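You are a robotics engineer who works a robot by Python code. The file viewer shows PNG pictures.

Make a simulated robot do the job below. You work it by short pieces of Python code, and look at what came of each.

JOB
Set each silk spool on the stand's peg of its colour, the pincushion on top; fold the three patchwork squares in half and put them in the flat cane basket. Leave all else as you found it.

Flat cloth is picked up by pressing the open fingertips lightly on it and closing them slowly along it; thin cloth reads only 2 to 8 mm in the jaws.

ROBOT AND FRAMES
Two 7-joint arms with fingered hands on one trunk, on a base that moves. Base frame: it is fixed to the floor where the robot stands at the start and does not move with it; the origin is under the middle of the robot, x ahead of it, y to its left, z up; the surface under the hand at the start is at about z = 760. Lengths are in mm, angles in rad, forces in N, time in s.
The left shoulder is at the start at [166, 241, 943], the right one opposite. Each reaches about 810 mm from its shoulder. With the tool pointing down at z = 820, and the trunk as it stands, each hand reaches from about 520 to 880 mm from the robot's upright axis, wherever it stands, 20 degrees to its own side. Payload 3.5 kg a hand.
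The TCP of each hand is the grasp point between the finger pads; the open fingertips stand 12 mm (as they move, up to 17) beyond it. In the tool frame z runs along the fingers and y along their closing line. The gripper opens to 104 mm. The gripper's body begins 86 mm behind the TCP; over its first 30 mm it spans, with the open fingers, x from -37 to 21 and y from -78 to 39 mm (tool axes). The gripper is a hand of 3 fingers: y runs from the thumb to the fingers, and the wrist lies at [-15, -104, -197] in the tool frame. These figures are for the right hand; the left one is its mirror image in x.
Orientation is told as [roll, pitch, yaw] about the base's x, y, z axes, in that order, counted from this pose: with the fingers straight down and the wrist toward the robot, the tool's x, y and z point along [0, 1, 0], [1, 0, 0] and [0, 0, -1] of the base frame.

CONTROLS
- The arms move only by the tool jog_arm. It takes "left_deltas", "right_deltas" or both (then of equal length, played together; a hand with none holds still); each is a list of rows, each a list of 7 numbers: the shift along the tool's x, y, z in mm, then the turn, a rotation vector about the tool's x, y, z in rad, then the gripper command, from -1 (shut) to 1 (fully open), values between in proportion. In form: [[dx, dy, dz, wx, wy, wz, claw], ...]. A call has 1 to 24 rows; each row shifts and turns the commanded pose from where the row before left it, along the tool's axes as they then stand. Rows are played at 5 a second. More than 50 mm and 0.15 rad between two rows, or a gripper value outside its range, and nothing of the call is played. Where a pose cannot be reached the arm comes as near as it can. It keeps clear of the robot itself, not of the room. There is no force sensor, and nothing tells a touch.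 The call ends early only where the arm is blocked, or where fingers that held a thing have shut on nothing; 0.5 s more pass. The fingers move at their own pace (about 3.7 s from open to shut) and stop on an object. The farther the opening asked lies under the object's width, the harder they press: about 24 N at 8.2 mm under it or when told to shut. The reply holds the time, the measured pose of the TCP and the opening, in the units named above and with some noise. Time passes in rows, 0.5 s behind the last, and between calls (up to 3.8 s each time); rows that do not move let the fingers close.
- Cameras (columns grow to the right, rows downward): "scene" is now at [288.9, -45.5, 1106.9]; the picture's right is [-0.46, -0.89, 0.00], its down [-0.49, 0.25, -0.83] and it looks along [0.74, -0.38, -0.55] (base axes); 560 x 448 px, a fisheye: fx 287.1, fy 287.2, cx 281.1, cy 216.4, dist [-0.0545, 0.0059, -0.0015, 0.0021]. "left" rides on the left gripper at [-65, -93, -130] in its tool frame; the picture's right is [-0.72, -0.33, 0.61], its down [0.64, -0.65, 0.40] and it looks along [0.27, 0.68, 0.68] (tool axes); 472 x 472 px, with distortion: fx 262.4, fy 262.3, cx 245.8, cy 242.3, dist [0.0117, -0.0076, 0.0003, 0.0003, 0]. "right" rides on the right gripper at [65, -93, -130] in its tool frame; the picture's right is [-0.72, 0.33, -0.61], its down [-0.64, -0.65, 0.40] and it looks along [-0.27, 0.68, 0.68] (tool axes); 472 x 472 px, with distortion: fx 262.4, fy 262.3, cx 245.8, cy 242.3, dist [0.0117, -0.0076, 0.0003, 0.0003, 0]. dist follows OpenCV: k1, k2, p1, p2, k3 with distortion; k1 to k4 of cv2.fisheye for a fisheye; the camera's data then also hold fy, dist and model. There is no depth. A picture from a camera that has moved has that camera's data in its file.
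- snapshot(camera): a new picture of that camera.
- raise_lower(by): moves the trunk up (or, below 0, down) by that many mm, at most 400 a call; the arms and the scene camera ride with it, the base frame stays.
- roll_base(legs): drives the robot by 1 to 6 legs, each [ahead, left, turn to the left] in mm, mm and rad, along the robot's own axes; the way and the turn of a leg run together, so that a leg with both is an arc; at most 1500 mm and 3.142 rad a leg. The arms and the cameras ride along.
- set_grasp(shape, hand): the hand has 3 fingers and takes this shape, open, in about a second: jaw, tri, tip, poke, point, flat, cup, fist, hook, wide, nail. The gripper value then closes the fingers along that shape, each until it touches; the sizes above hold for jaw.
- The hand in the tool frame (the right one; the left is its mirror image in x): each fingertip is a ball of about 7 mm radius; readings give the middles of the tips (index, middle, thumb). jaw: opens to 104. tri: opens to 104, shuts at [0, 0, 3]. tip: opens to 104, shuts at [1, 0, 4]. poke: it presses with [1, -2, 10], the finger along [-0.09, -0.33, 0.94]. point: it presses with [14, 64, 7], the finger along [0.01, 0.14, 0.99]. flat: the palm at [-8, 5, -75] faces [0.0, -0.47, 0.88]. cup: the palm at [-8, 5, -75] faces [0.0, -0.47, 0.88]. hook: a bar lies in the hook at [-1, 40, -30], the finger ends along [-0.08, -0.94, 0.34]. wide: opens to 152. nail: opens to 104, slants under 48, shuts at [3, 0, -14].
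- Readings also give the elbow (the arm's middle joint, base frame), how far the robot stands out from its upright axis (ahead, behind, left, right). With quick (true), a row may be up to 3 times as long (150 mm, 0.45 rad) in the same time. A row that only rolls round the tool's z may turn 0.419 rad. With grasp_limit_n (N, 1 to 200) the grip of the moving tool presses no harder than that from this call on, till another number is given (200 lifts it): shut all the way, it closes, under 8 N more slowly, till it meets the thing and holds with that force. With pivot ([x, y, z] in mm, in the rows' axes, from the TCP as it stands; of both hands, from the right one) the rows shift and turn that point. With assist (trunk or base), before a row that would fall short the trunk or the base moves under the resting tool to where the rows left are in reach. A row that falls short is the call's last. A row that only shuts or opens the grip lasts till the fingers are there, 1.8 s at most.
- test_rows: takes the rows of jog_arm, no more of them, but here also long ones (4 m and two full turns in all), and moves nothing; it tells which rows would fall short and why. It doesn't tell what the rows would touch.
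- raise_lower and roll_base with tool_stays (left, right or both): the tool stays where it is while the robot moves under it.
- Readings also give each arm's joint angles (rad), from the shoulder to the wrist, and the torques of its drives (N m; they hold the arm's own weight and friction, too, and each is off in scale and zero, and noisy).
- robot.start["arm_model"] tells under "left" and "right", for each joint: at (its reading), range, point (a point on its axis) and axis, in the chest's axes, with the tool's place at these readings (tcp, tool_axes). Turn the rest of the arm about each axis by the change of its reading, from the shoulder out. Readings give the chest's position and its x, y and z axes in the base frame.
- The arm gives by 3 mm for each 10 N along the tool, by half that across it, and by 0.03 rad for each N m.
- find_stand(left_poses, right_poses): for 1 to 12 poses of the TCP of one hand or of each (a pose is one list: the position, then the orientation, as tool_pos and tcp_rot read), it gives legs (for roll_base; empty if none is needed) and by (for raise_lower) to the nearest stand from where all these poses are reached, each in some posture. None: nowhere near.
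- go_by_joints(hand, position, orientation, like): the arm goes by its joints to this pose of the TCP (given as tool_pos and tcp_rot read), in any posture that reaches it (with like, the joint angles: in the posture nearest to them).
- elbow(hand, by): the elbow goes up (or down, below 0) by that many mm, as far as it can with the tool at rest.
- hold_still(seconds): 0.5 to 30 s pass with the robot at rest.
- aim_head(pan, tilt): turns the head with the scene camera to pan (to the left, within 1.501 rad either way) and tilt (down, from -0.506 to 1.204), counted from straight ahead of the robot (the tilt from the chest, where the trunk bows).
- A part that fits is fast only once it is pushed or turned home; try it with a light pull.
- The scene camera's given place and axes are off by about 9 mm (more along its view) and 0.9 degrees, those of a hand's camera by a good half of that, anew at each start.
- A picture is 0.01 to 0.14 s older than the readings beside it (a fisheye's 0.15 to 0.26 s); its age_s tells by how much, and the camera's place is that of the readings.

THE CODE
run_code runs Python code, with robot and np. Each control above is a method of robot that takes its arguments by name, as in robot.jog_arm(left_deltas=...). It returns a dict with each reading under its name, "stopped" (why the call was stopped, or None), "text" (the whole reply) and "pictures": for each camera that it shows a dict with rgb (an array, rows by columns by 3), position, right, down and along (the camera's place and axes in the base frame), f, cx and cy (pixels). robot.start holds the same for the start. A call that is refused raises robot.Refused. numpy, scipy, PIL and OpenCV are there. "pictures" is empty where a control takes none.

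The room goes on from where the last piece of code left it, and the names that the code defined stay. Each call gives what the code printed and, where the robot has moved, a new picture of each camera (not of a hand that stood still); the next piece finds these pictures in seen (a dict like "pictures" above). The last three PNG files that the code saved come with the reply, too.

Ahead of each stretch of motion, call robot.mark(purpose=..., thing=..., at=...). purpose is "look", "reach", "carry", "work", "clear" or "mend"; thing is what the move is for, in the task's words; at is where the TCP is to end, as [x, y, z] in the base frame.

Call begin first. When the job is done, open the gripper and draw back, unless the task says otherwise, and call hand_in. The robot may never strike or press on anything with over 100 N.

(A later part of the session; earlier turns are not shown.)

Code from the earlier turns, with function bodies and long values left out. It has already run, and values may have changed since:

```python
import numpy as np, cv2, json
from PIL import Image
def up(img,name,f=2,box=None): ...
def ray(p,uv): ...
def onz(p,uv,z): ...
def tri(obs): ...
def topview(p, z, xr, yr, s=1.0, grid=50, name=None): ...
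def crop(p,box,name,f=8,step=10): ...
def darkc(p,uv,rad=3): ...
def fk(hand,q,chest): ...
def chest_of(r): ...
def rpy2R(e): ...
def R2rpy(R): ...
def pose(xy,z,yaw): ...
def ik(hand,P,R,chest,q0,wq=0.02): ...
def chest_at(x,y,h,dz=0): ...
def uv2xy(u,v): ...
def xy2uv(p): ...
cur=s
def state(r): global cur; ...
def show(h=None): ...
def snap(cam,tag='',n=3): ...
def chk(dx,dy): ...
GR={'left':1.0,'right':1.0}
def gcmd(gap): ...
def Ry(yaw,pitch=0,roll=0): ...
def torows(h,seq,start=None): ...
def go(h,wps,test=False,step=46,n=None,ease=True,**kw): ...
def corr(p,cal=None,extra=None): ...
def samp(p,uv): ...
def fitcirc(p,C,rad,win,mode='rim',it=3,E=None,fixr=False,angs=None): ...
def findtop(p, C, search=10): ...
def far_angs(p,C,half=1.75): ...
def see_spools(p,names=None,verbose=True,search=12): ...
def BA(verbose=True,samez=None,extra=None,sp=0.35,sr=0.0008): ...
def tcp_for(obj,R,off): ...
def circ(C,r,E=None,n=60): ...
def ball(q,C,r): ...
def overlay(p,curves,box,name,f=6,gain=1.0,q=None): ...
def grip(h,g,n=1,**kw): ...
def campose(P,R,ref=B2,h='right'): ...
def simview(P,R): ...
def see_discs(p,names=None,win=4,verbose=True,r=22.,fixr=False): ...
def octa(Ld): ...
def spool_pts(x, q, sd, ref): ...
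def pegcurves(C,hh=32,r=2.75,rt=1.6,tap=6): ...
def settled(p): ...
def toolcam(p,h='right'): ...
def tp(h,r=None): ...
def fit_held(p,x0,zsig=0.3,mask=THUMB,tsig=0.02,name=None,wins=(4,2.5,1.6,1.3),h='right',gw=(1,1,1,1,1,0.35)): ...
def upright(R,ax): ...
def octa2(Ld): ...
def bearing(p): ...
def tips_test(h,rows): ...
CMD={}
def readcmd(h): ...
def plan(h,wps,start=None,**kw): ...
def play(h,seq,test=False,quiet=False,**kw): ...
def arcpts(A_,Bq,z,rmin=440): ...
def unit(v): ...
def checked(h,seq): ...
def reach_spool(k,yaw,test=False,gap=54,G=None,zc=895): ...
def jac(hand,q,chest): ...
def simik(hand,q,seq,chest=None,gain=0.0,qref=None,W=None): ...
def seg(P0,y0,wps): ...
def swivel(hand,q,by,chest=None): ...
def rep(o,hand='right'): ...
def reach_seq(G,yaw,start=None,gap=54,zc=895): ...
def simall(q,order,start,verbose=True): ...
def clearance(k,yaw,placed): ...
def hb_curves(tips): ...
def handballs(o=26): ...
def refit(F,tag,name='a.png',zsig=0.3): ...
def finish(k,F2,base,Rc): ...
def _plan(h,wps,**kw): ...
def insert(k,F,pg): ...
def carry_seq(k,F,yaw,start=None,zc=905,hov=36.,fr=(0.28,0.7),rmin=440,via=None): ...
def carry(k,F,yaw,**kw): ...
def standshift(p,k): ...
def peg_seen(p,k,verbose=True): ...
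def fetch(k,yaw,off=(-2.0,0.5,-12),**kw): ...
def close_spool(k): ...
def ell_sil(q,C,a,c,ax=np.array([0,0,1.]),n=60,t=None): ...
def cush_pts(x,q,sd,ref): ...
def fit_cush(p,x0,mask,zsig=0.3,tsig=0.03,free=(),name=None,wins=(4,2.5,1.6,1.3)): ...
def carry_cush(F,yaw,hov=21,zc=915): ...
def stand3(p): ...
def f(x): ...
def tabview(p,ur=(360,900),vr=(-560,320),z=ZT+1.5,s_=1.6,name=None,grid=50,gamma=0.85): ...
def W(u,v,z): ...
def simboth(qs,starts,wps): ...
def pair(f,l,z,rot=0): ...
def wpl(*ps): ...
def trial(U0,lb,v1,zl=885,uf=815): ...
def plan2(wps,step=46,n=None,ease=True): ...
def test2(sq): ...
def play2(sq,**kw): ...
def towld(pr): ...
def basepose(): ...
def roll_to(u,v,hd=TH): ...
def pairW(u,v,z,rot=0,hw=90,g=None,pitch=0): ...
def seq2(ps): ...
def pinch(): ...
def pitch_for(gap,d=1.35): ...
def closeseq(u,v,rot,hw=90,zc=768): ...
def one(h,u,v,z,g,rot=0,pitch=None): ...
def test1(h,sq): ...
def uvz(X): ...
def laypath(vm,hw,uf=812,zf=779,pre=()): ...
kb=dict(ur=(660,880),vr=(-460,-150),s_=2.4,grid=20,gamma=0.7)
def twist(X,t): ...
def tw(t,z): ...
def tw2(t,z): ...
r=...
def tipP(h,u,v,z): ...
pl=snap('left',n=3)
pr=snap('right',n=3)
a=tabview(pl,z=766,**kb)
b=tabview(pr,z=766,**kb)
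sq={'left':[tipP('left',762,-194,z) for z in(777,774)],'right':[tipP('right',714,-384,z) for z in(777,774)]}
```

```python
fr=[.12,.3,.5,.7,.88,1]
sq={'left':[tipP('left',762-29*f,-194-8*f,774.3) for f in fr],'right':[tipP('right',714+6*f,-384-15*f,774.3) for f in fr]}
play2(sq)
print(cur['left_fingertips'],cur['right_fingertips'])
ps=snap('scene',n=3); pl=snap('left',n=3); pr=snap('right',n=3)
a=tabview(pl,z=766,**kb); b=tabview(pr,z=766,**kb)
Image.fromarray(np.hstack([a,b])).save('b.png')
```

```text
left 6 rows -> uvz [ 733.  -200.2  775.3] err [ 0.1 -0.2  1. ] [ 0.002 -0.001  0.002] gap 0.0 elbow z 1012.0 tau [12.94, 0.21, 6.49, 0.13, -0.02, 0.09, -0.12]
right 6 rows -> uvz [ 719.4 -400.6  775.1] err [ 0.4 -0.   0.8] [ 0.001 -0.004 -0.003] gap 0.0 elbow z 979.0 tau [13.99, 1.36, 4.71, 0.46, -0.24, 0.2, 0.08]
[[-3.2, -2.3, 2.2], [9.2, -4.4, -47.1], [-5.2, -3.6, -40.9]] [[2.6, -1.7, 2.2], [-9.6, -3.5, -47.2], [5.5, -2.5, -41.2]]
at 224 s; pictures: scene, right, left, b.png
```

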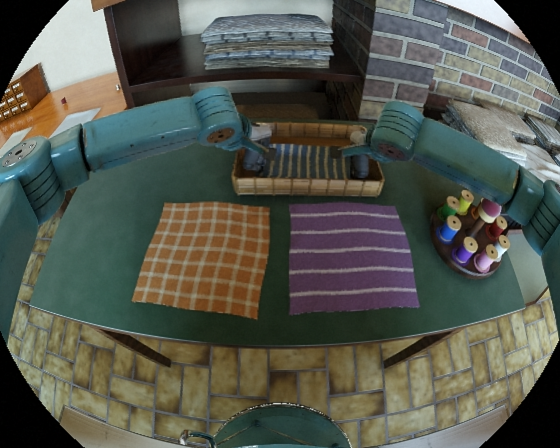

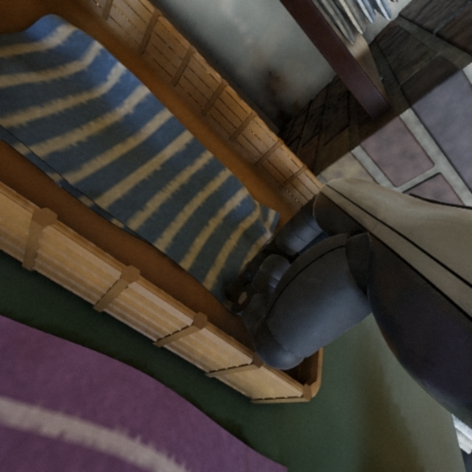

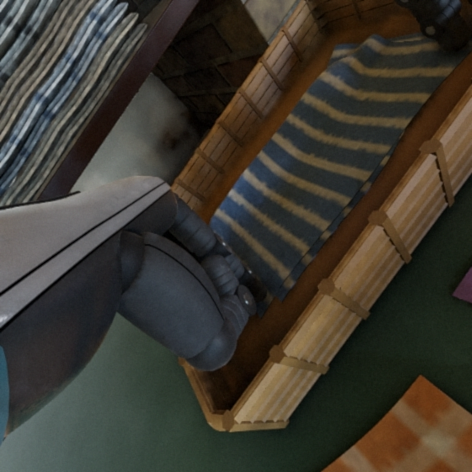

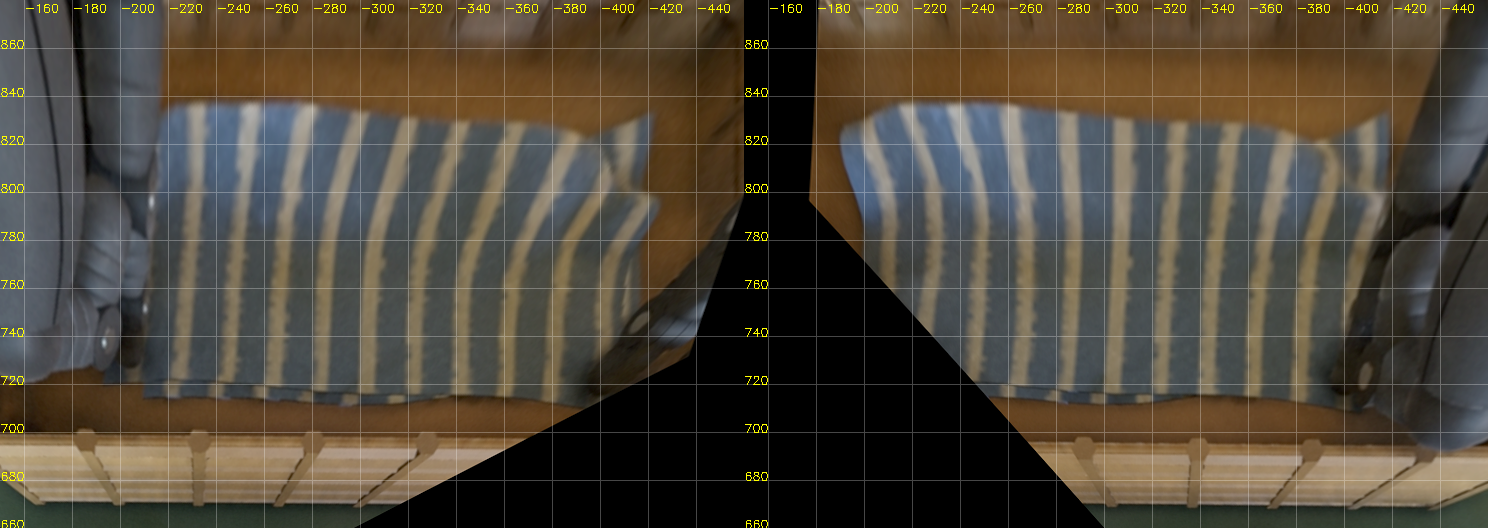

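```python
robot.mark(purpose='clear',thing='blue patchwork square',at=[float(x) for x in W(725,-200,835)])
sq={'left':[tipP('left',u,-202,z) for u,z in((733,781),(733,797),(730,820),(725,835))],'right':[tipP('right',u,v,z) for u,v,z in((720,-399,781),(720,-399,797),(720,-396,820),(718,-392,835))]}
play2(sq)
ps=snap('scene',n=3); pl=snap('left',n=3); pr=snap('right',n=3)
a=tabview(pl,z=766,**kb); b=tabview(pr,z=766,**kb)
Image.fromarray(np.hstack([a,b])).save('b.png')
tabview(ps,ur=(380,880),vr=(-520,50),s_=1.9,name='t.png',grid=50);
```

```text
left 4 rows -> uvz [ 724.  -200.1  835.6] err [-0.7  0.2  0.6] [ 0.002 -0.001  0.002] gap 0.0 elbow z 1040.0 tau [14.01, -0.47, 7.11, -0.43, -0.2, 0.39, -0.1]
right 4 rows -> uvz [ 717.5 -393.8  835.5] err [ 0.4 -0.2  0.5] [ 0.001 -0.004 -0.003] gap 0.0 elbow z 1004.0 tau [16.05, 0.05, 5.48, 0.26, -0.24, 0.26, 0.04]
at 225 s; pictures: scene, right, left, b.png, t.png
```

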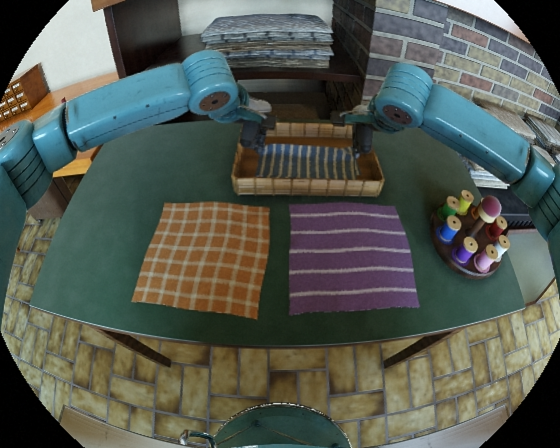

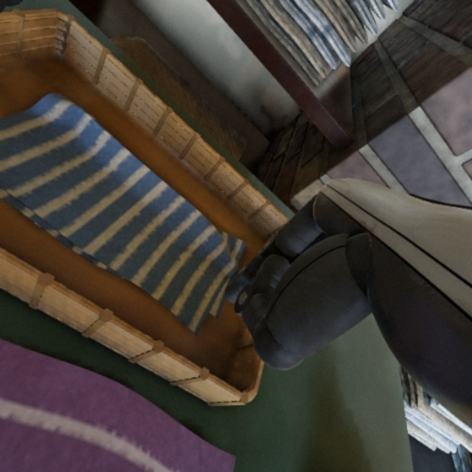

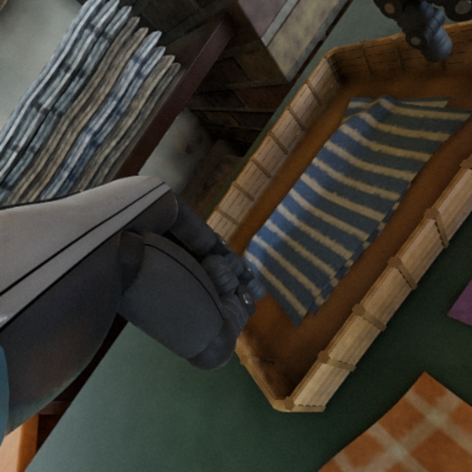

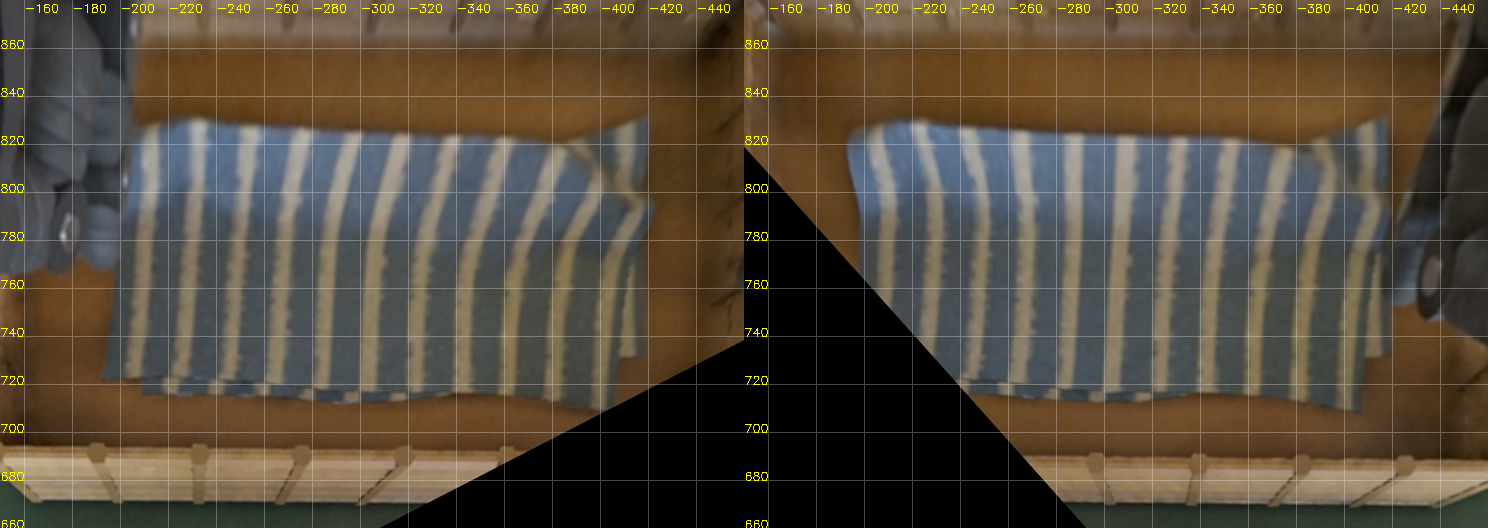

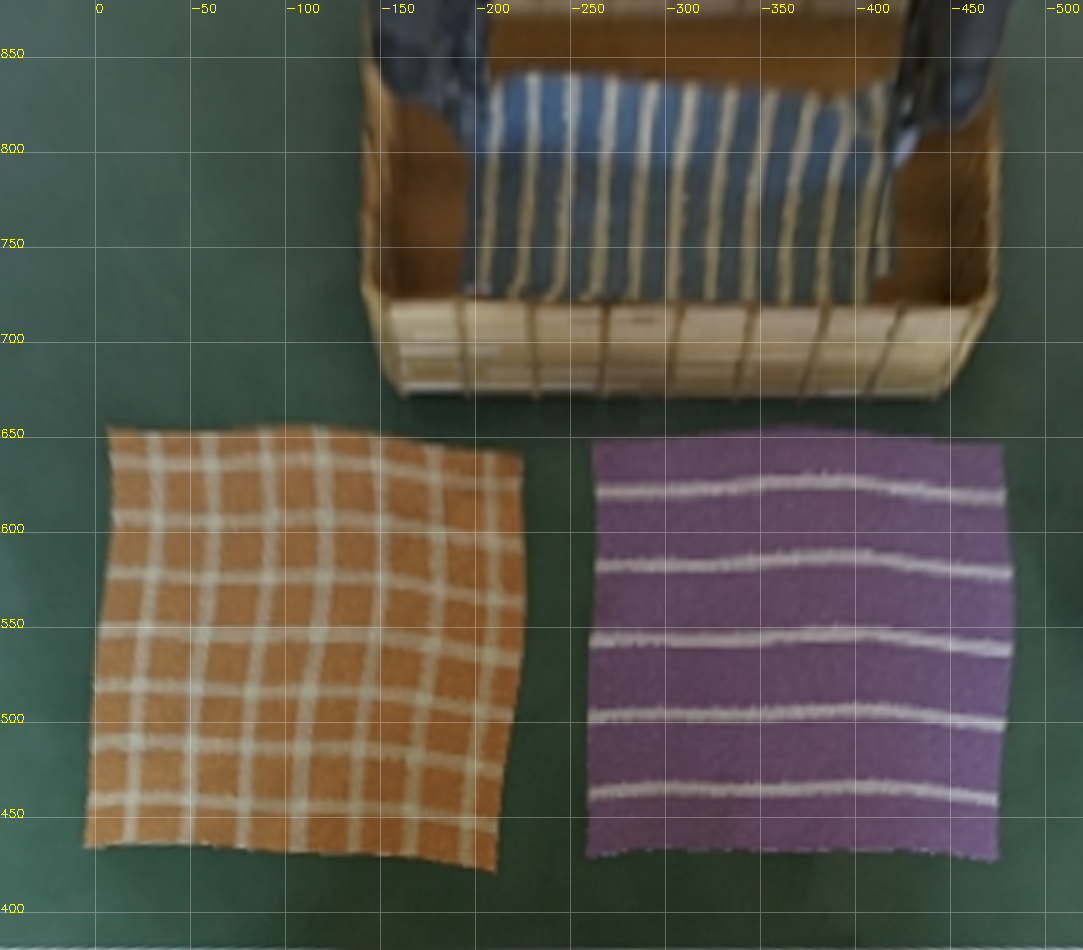

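```python
robot.mark(purpose='reach',thing='purple patchwork square',at=[float(x) for x in W(539,-369,768)])
for h in('left','right'):
    r=state(robot.set_grasp(shape='jaw',hand=h)); GR[h]=1.0
G0=34; pt=pitch_for(G0)
wp=seq2([pairW(650,-320,842,hw=90,g=gcmd(G0),pitch=pt),pairW(570,-360,830,hw=80,g=gcmd(G0),pitch=pt),pairW(539,-369,800,hw=78,g=gcmd(G0),pitch=pt)])
sq=plan2(wp,step=30)
for h in sq: sq[h]=[(a,b,gcmd(G0)) for a,b,c in sq[h]]
if test2(sq): play2(sq,grasp_limit_n=200)
ps=snap('scene',n=3); pl=snap('left',n=3); pr=snap('right',n=3)
kp=dict(ur=(400,680),vr=(-510,-230),s_=2.4,grid=20,gamma=0.75)
a=tabview(pl,z=761,**kp); b=tabview(pr,z=761,**kp)
Image.fromarray(np.hstack([a,b])).save('b.png')
print(cur['left_fingertips'],cur['right_fingertips'],cur['left_joint angles'],cur['right_joint angles'])
```

```text
left 9 end [ 1.79  0.14 -1.69  2.    0.8  -1.64  1.8 ] elbow [ 453. -174. 1022.] minz 1022 margin 0.37 (j6 row 8) maxdq 0.19
  right 9 end [ 1.51  1.05 -1.42  2.44  0.7  -1.42  1.32] elbow [  48. -813.  992.] minz 992 margin 0.08 (j4 row 8) maxdq 0.12
in reach
left 9 rows -> uvz [ 538.1 -291.5  800.3] err [-1.  -0.1  0.3] [ 0.003  0.001 -0.   ] gap 32.5 elbow z 1026.0 tau [10.6, 0.15, 6.62, 0.47, -0.61, -0.06, -0.03]
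right 9 rows -> uvz [ 539.5 -447.4  800.6] err [ 0.3 -0.6  0.6] [ 0.003 -0.004 -0.005] gap 30.9 elbow z 992.0 tau [9.85, 2.24, 4.49, 0.54, -0.28, 0.27, 0.02]
[[-6.7, 23.5, 4.4], [11.3, 24.0, 4.3], [0.5, -24.8, 2.8]] [[6.0, 22.6, 4.2], [-11.6, 23.8, 3.7], [0.4, -24.8, 2.8]] [1.806, 0.138, -1.7, 2.0, 0.813, -1.632, 1.81] [1.522, 1.058, -1.424, 2.438, 0.7, -1.415, 1.33]
at 231 s; pictures: scene, right, left, b.png
```

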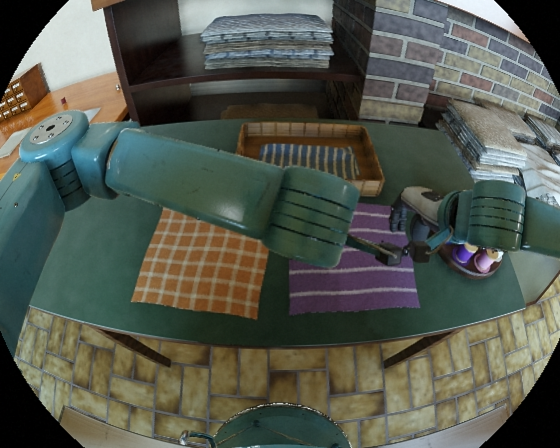

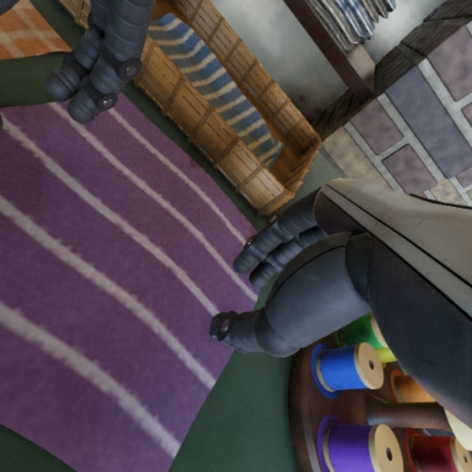

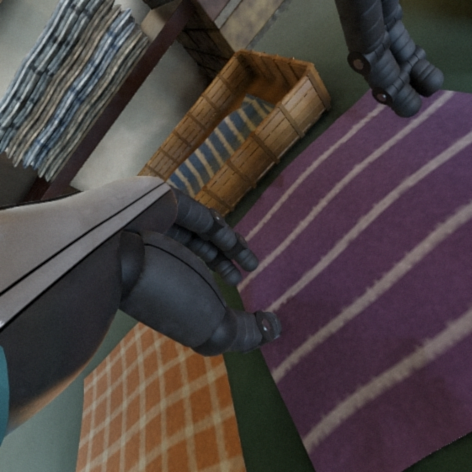

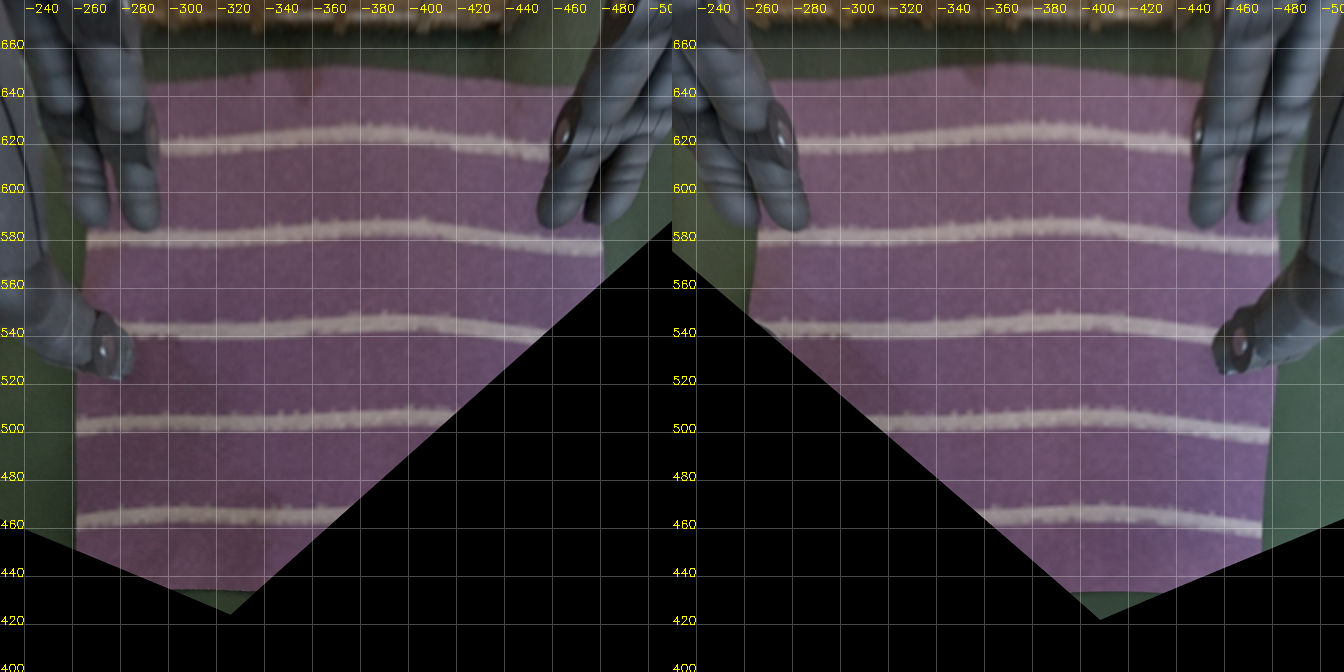

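```python
U0,V0,HW=540,-369.5,78
sq=seq2([pairW(U0,V0,z,hw=HW,g=gcmd(G0),pitch=pt) for z in(788,778,772,768)])
play2(sq)
print(cur['left_fingertips'],cur['right_fingertips'])
sq=seq2([pairW(U0,V0,z,hw=HW,g=gcmd(g),pitch=pitch_for(max(g,10))) for g,z in((28,768),(23,768),(18,768),(13,768.7),(8,769.5),(8,769.5))])
play2(sq)
print(cur['left_fingertips'],cur['right_fingertips'])
ps=snap('scene',n=3); pl=snap('left',n=3); pr=snap('right',n=3)
a=tabview(pl,z=761,**kp); b=tabview(pr,z=761,**kp)
Image.fromarray(np.hstack([a,b])).save('b.png')
tabview(ps,z=761,name='t.png',**kp);
```

```text
left 4 rows -> uvz [ 538.9 -292.6  772.7] err [-1.5 -0.6  4.7] [ 0.001  0.007 -0.   ] gap 33.0 elbow z 1009.0 tau [8.2, 0.16, 3.72, -0.19, 0.28, 0.08, -0.2]
right 4 rows -> uvz [ 540.  -447.   772.8] err [0.2 0.5 4.8] [ 0.002 -0.003 -0.005] gap 31.6 elbow z 984.0 tau [7.06, 1.98, 2.39, -0.15, 0.17, -0.12, -0.06]
[[-6.7, 23.5, 4.4], [11.3, 24.0, 4.3], [0.8, -24.3, 2.9]] [[6.0, 22.6, 4.2], [-11.6, 23.8, 3.7], [0.4, -24.8, 2.8]]
left 6 rows -> uvz [ 539.6 -293.1  771.7] err [-1.  -1.4  2.2] [-0.005 -0.002 -0.002] gap 5.9 elbow z 1008.0 tau [9.27, -0.2, 4.81, 0.41, 0.19, -0.23, -0.18]
right 6 rows -> uvz [ 540.7 -447.5  771.6] err [ 0.6 -0.2  2.1] [ 0.002  0.    -0.005] gap 10.1 elbow z 982.0 tau [7.47, 2.13, 3.08, 1.39, 0.13, -0.05, 0.02]
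[[-6.0, 9.0, 3.8], [10.5, 7.5, 3.2], [-1.4, -2.5, 0.4]] [[6.0, 12.8, 4.1], [-11.1, 10.9, 3.4], [-0.2, -9.6, 2.2]]
at 234 s; pictures: scene, right, left, b.png, t.png
```

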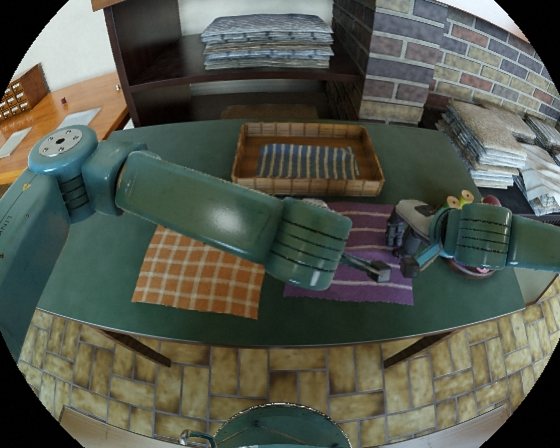

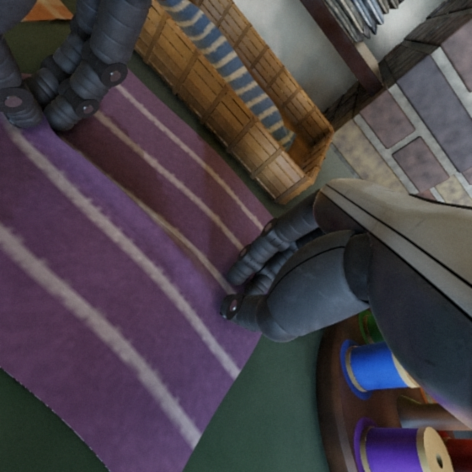

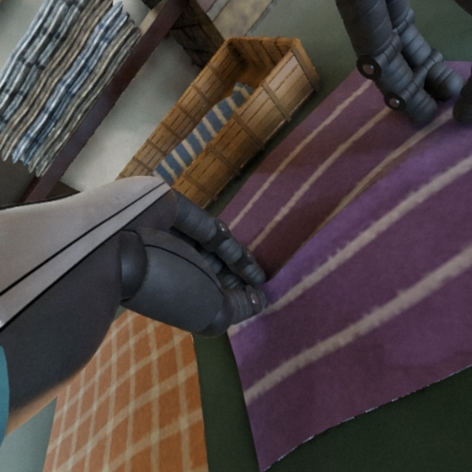

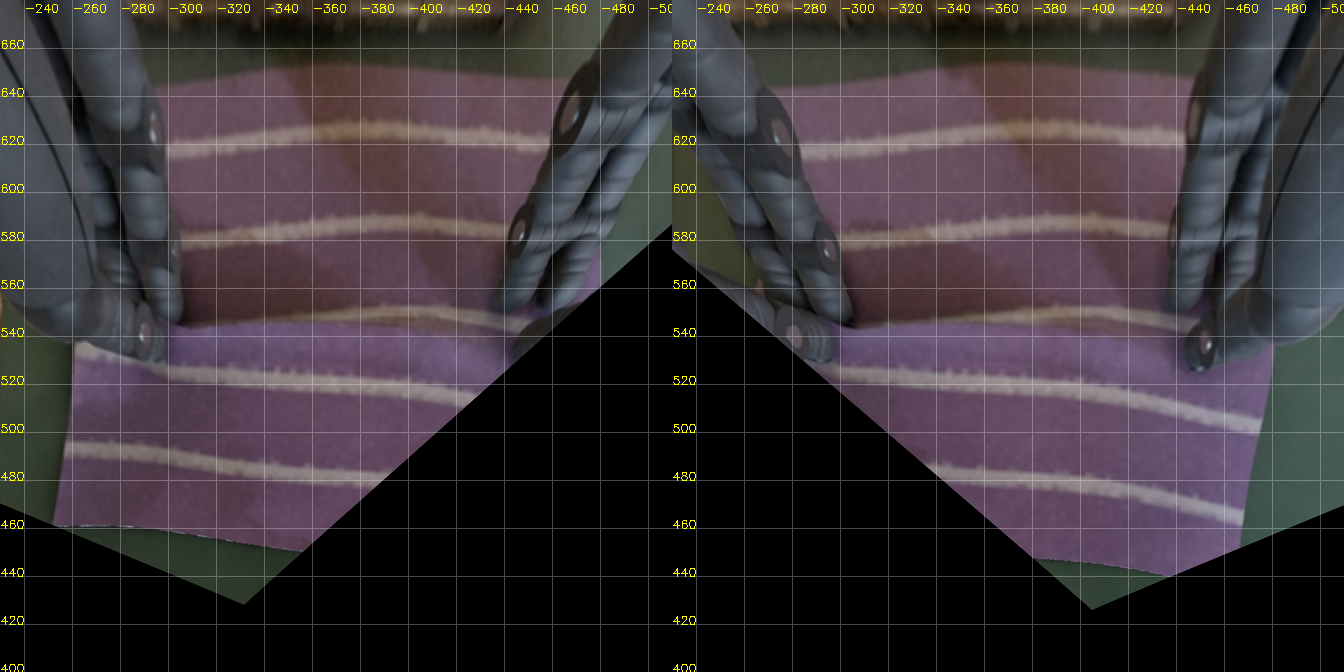

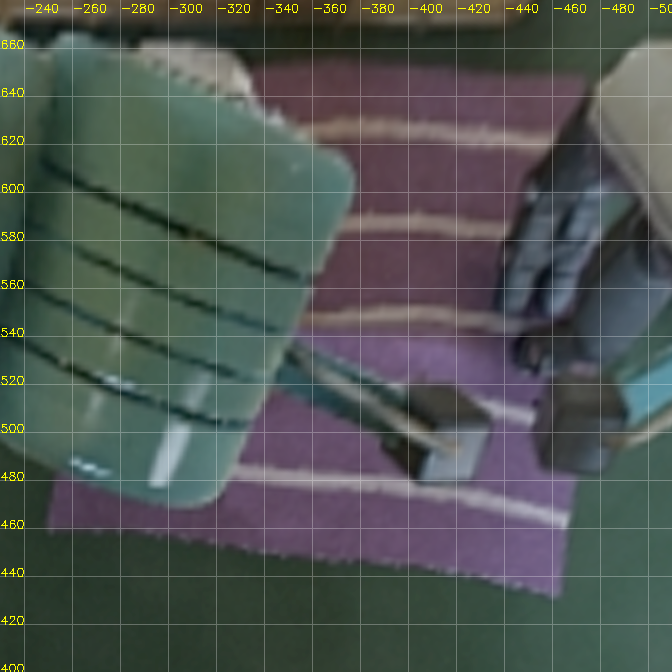

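```python
up(pl['rgb'],'l.png',4,box=(190,60,472,400)) 
up(pr['rgb'],'r.png',4,box=(0,60,300,400))
```

```text
at 234 s; pictures: l.png, r.png
```

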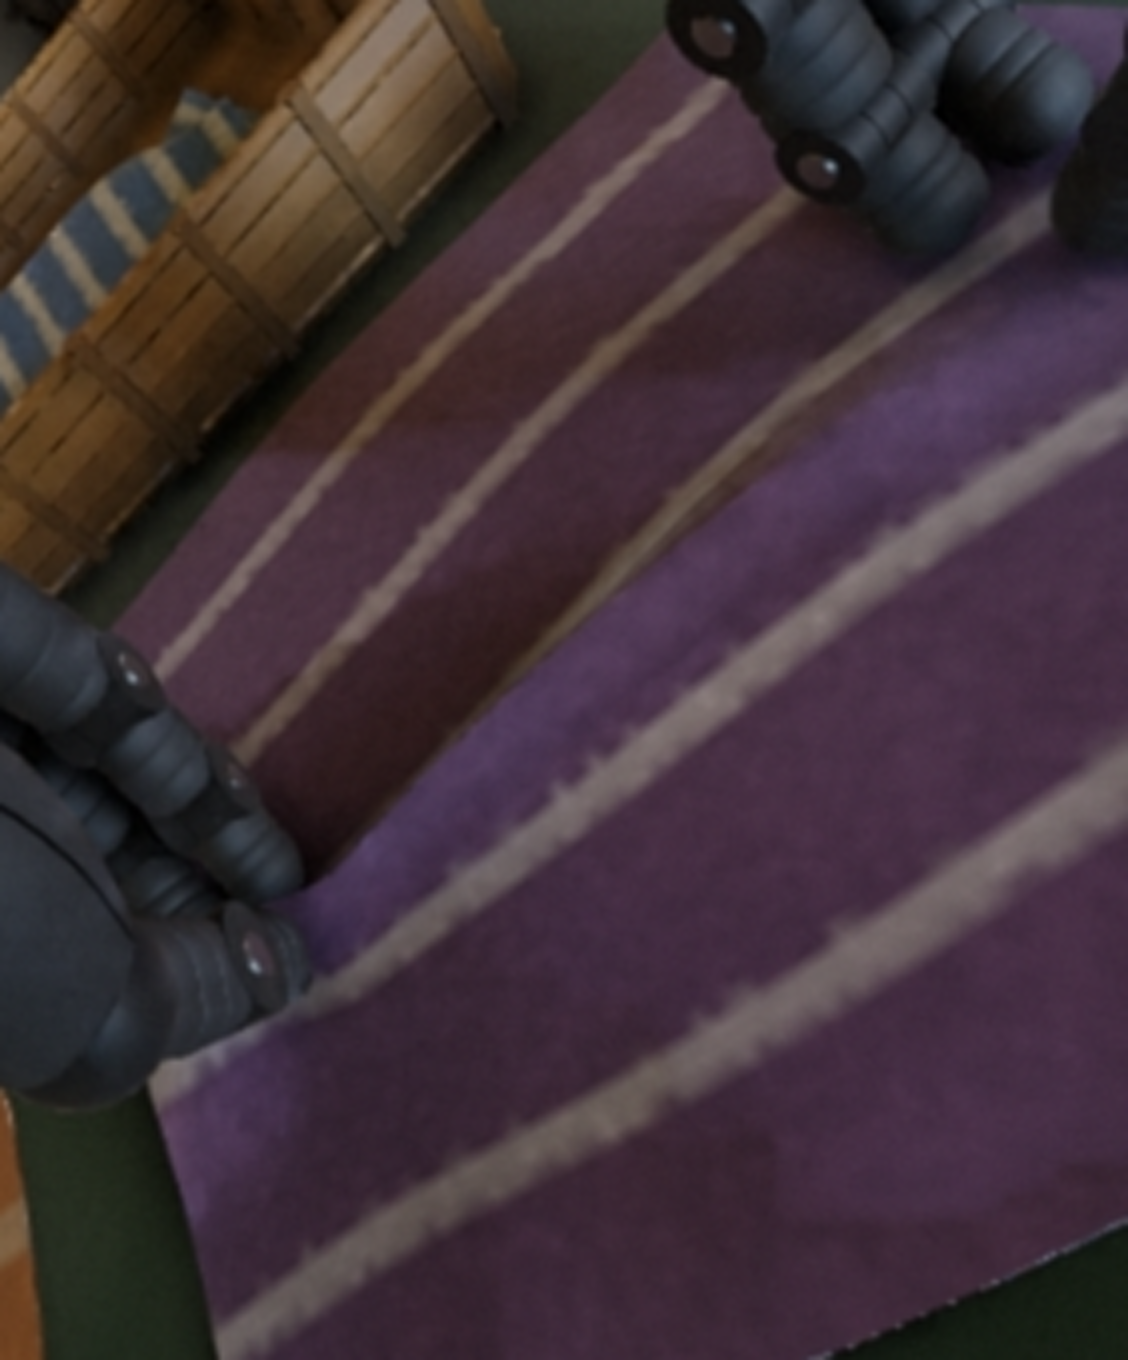

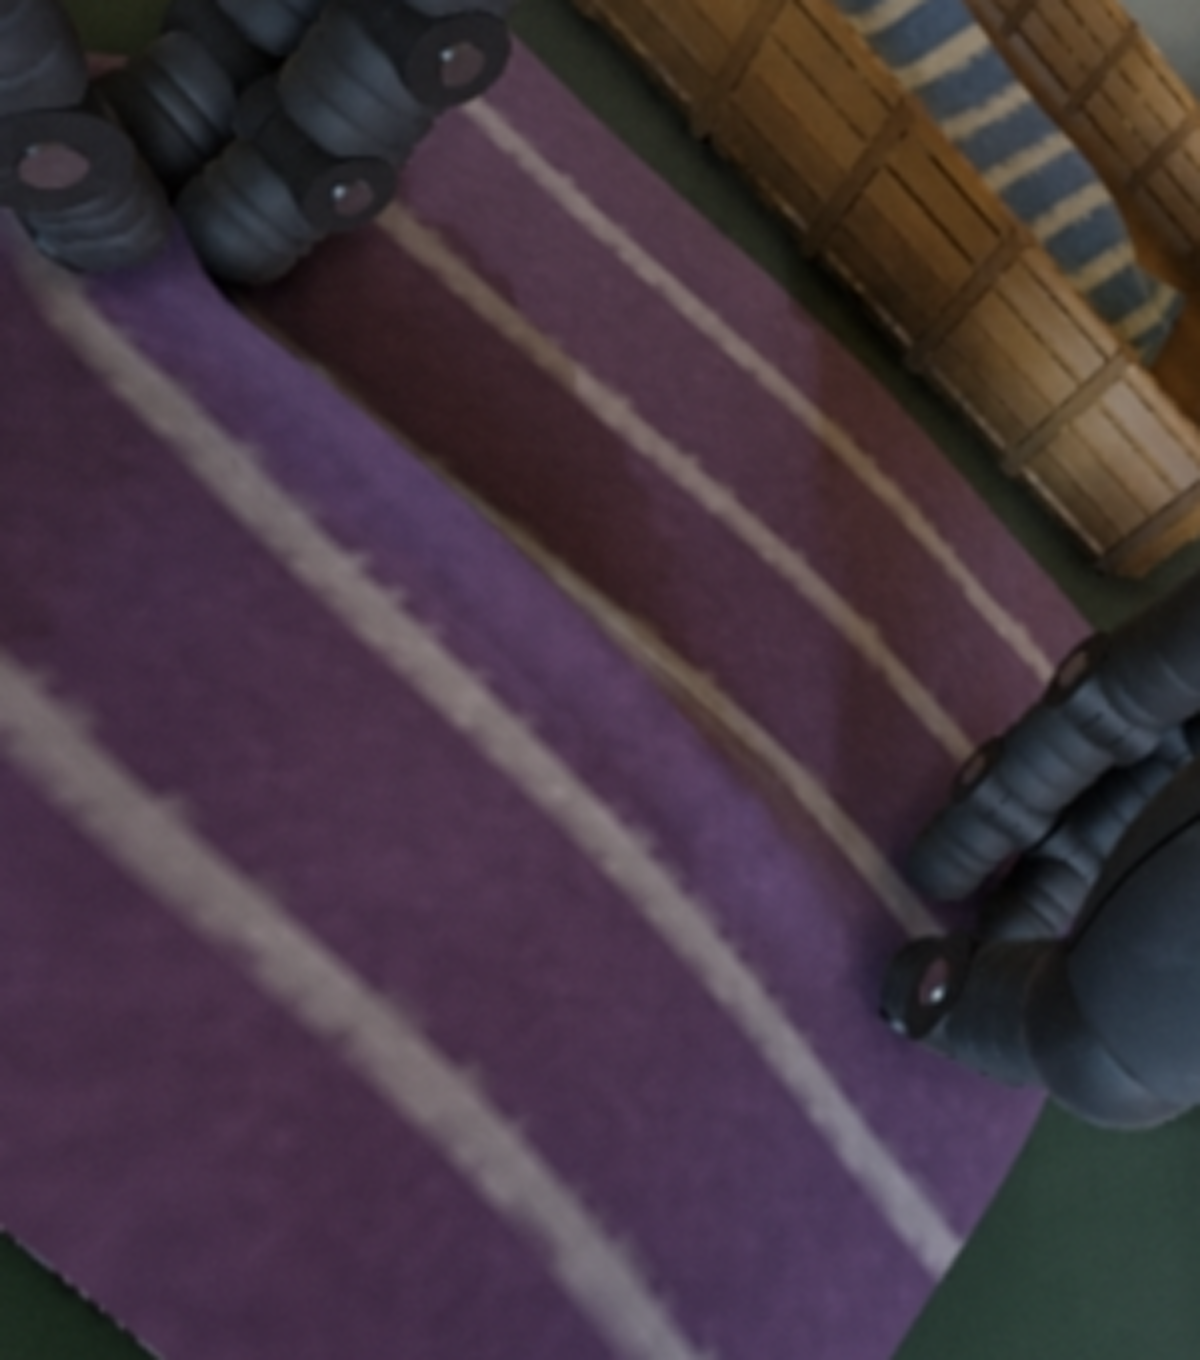

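```python
robot.mark(purpose='mend',thing='purple patchwork square',at=[float(x) for x in W(531,-446,768)])
sq=[one('right',540,-447.5,778,8),one('right',538,-447,786,22),one('right',533,-446,788,35),one('right',531,-446,786,35)]
if test1('right',sq): play('right',sq)
pl=snap('left',n=3); pr=snap('right',n=3)
a=tabview(pl,z=761,**kp); b=tabview(pr,z=761,**kp)
Image.fromarray(np.hstack([a,b])).save('b.png')
up(pr['rgb'],'r.png',3,box=(0,60,300,400))
print(cur['left_fingertips'],cur['right_fingertips'],cur['right_joint angles'])
```

```text
end [ 1.5   1.06 -1.48  2.45  0.64 -1.4   1.36] elbow [  46. -812.  989.] minz 985 margin 0.06 (j4 row 3) maxdq 0.05
in reach
right 4 rows -> [ 328.7 -610.8  786.9] err [ 0.2 -0.1  0.9] [ 0.005 -0.002 -0.005] gap 33.7
[[-5.8, 9.4, 3.8], [11.3, 9.8, 3.8], [-0.6, -7.4, 1.8]] [[6.5, 24.7, 3.9], [-10.8, 25.1, 4.2], [-0.5, -25.3, 2.6]] [1.497, 1.059, -1.466, 2.452, 0.642, -1.401, 1.361]
at 236 s; pictures: scene, right, b.png, r.png
```

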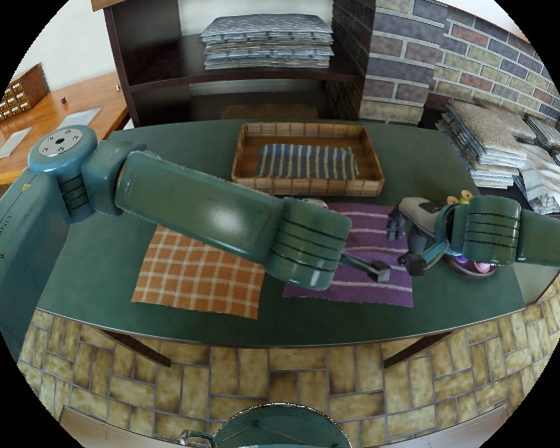

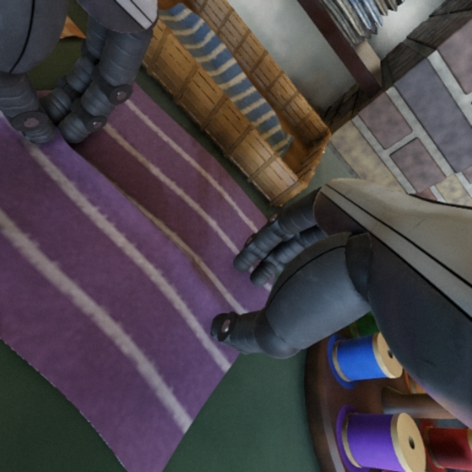

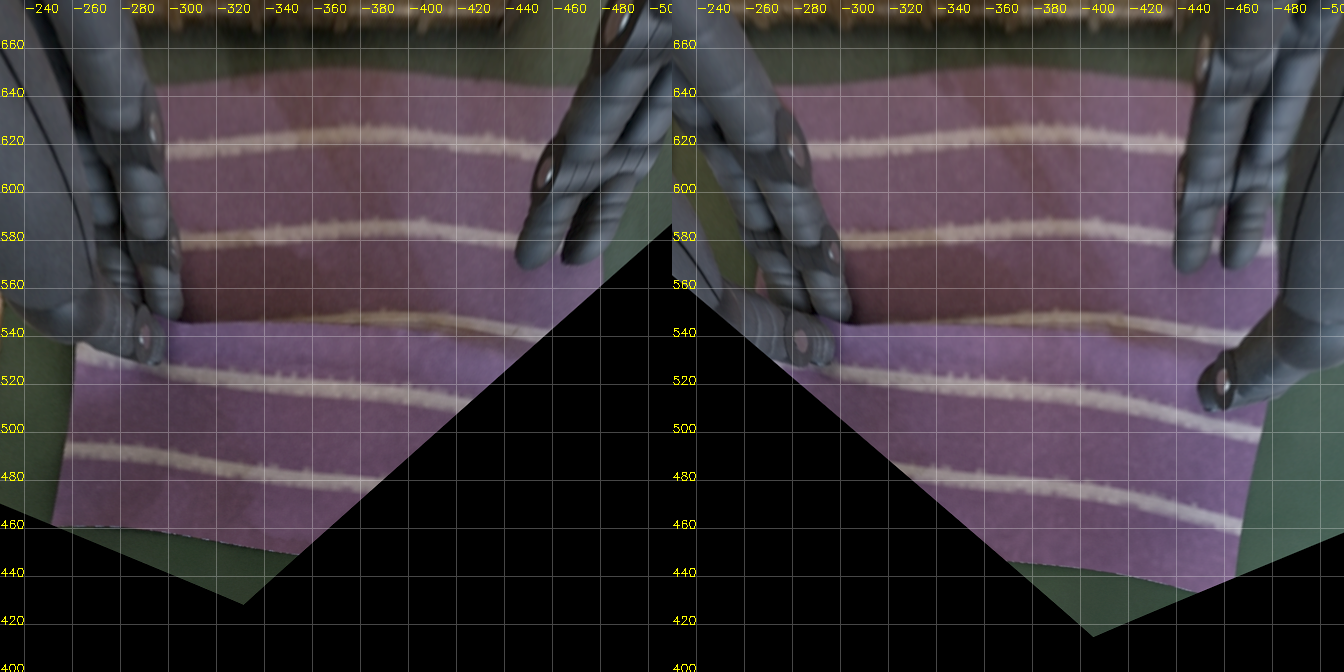

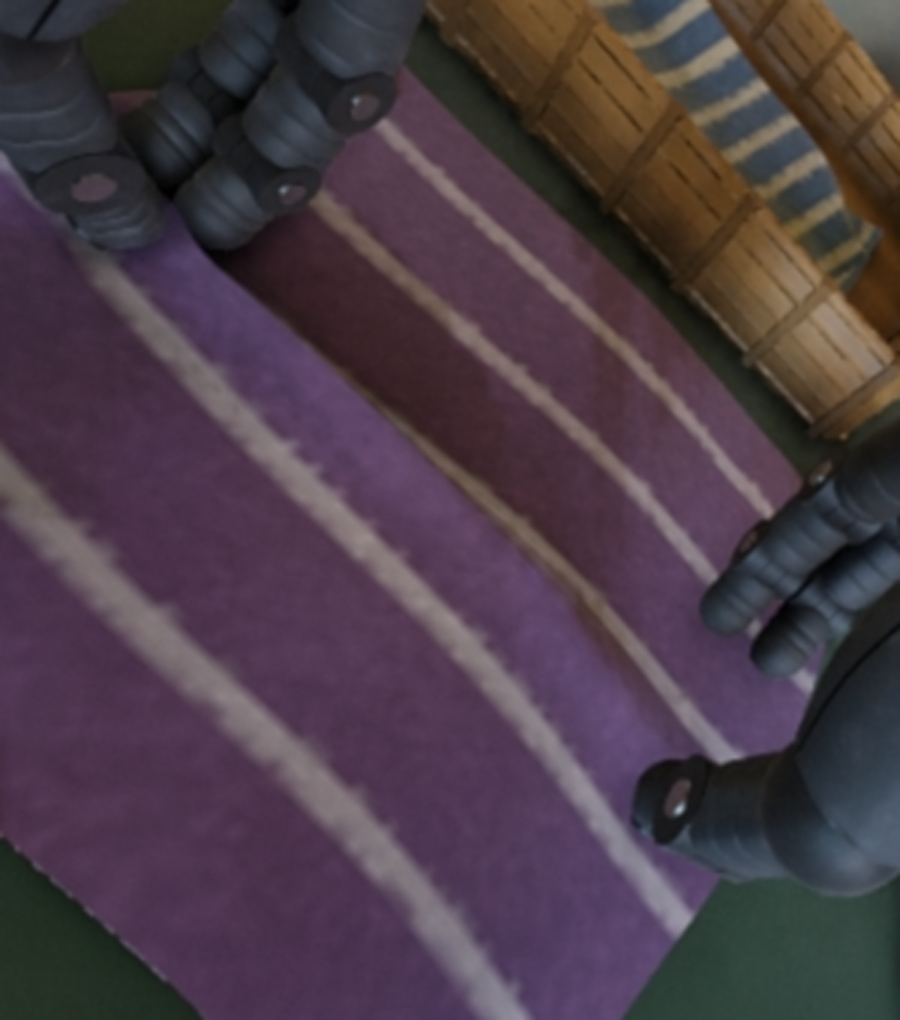

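```python
sq=[one('right',529.5,-446,z,35) for z in(778,772,768.5)]+[one('right',529.5,-446,z,g) for g,z in((29,768.5),(24,768.5),(19,768.5),(13.5,769),(8,769.5),(8,769.5))]
if test1('right',sq): play('right',sq)
pl=snap('left',n=3); pr=snap('right',n=3); ps=snap('scene',n=3)
a=tabview(pl,z=761,**kp); b=tabview(pr,z=761,**kp)
Image.fromarray(np.hstack([a,b])).save('b.png')
up(pl['rgb'],'l.png',3,box=(190,60,472,400)) 
up(pr['rgb'],'r.png',3,box=(0,60,300,400))
print(cur['left_fingertips'],cur['right_fingertips'],cur['right_joint angles'])
```

```text
end [ 1.45  1.06 -1.5   2.45  0.54 -1.38  1.38] elbow [  42. -811.  979.] minz 979 margin 0.06 (j4 row 7) maxdq 0.02
in reach
right 9 rows -> [ 327.  -609.9  770.1] err [-0.1  0.3  0.6] [ 0.004  0.004 -0.001] gap 14.3
[[-6.2, 8.6, 4.6], [11.3, 9.8, 3.8], [-0.6, -7.4, 1.8]] [[5.0, 4.0, 0.7], [-11.0, 6.1, 1.0], [-0.4, -6.4, -1.6]] [1.445, 1.061, -1.492, 2.45, 0.552, -1.377, 1.379]
at 238 s; pictures: scene, right, b.png, l.png, r.png
```

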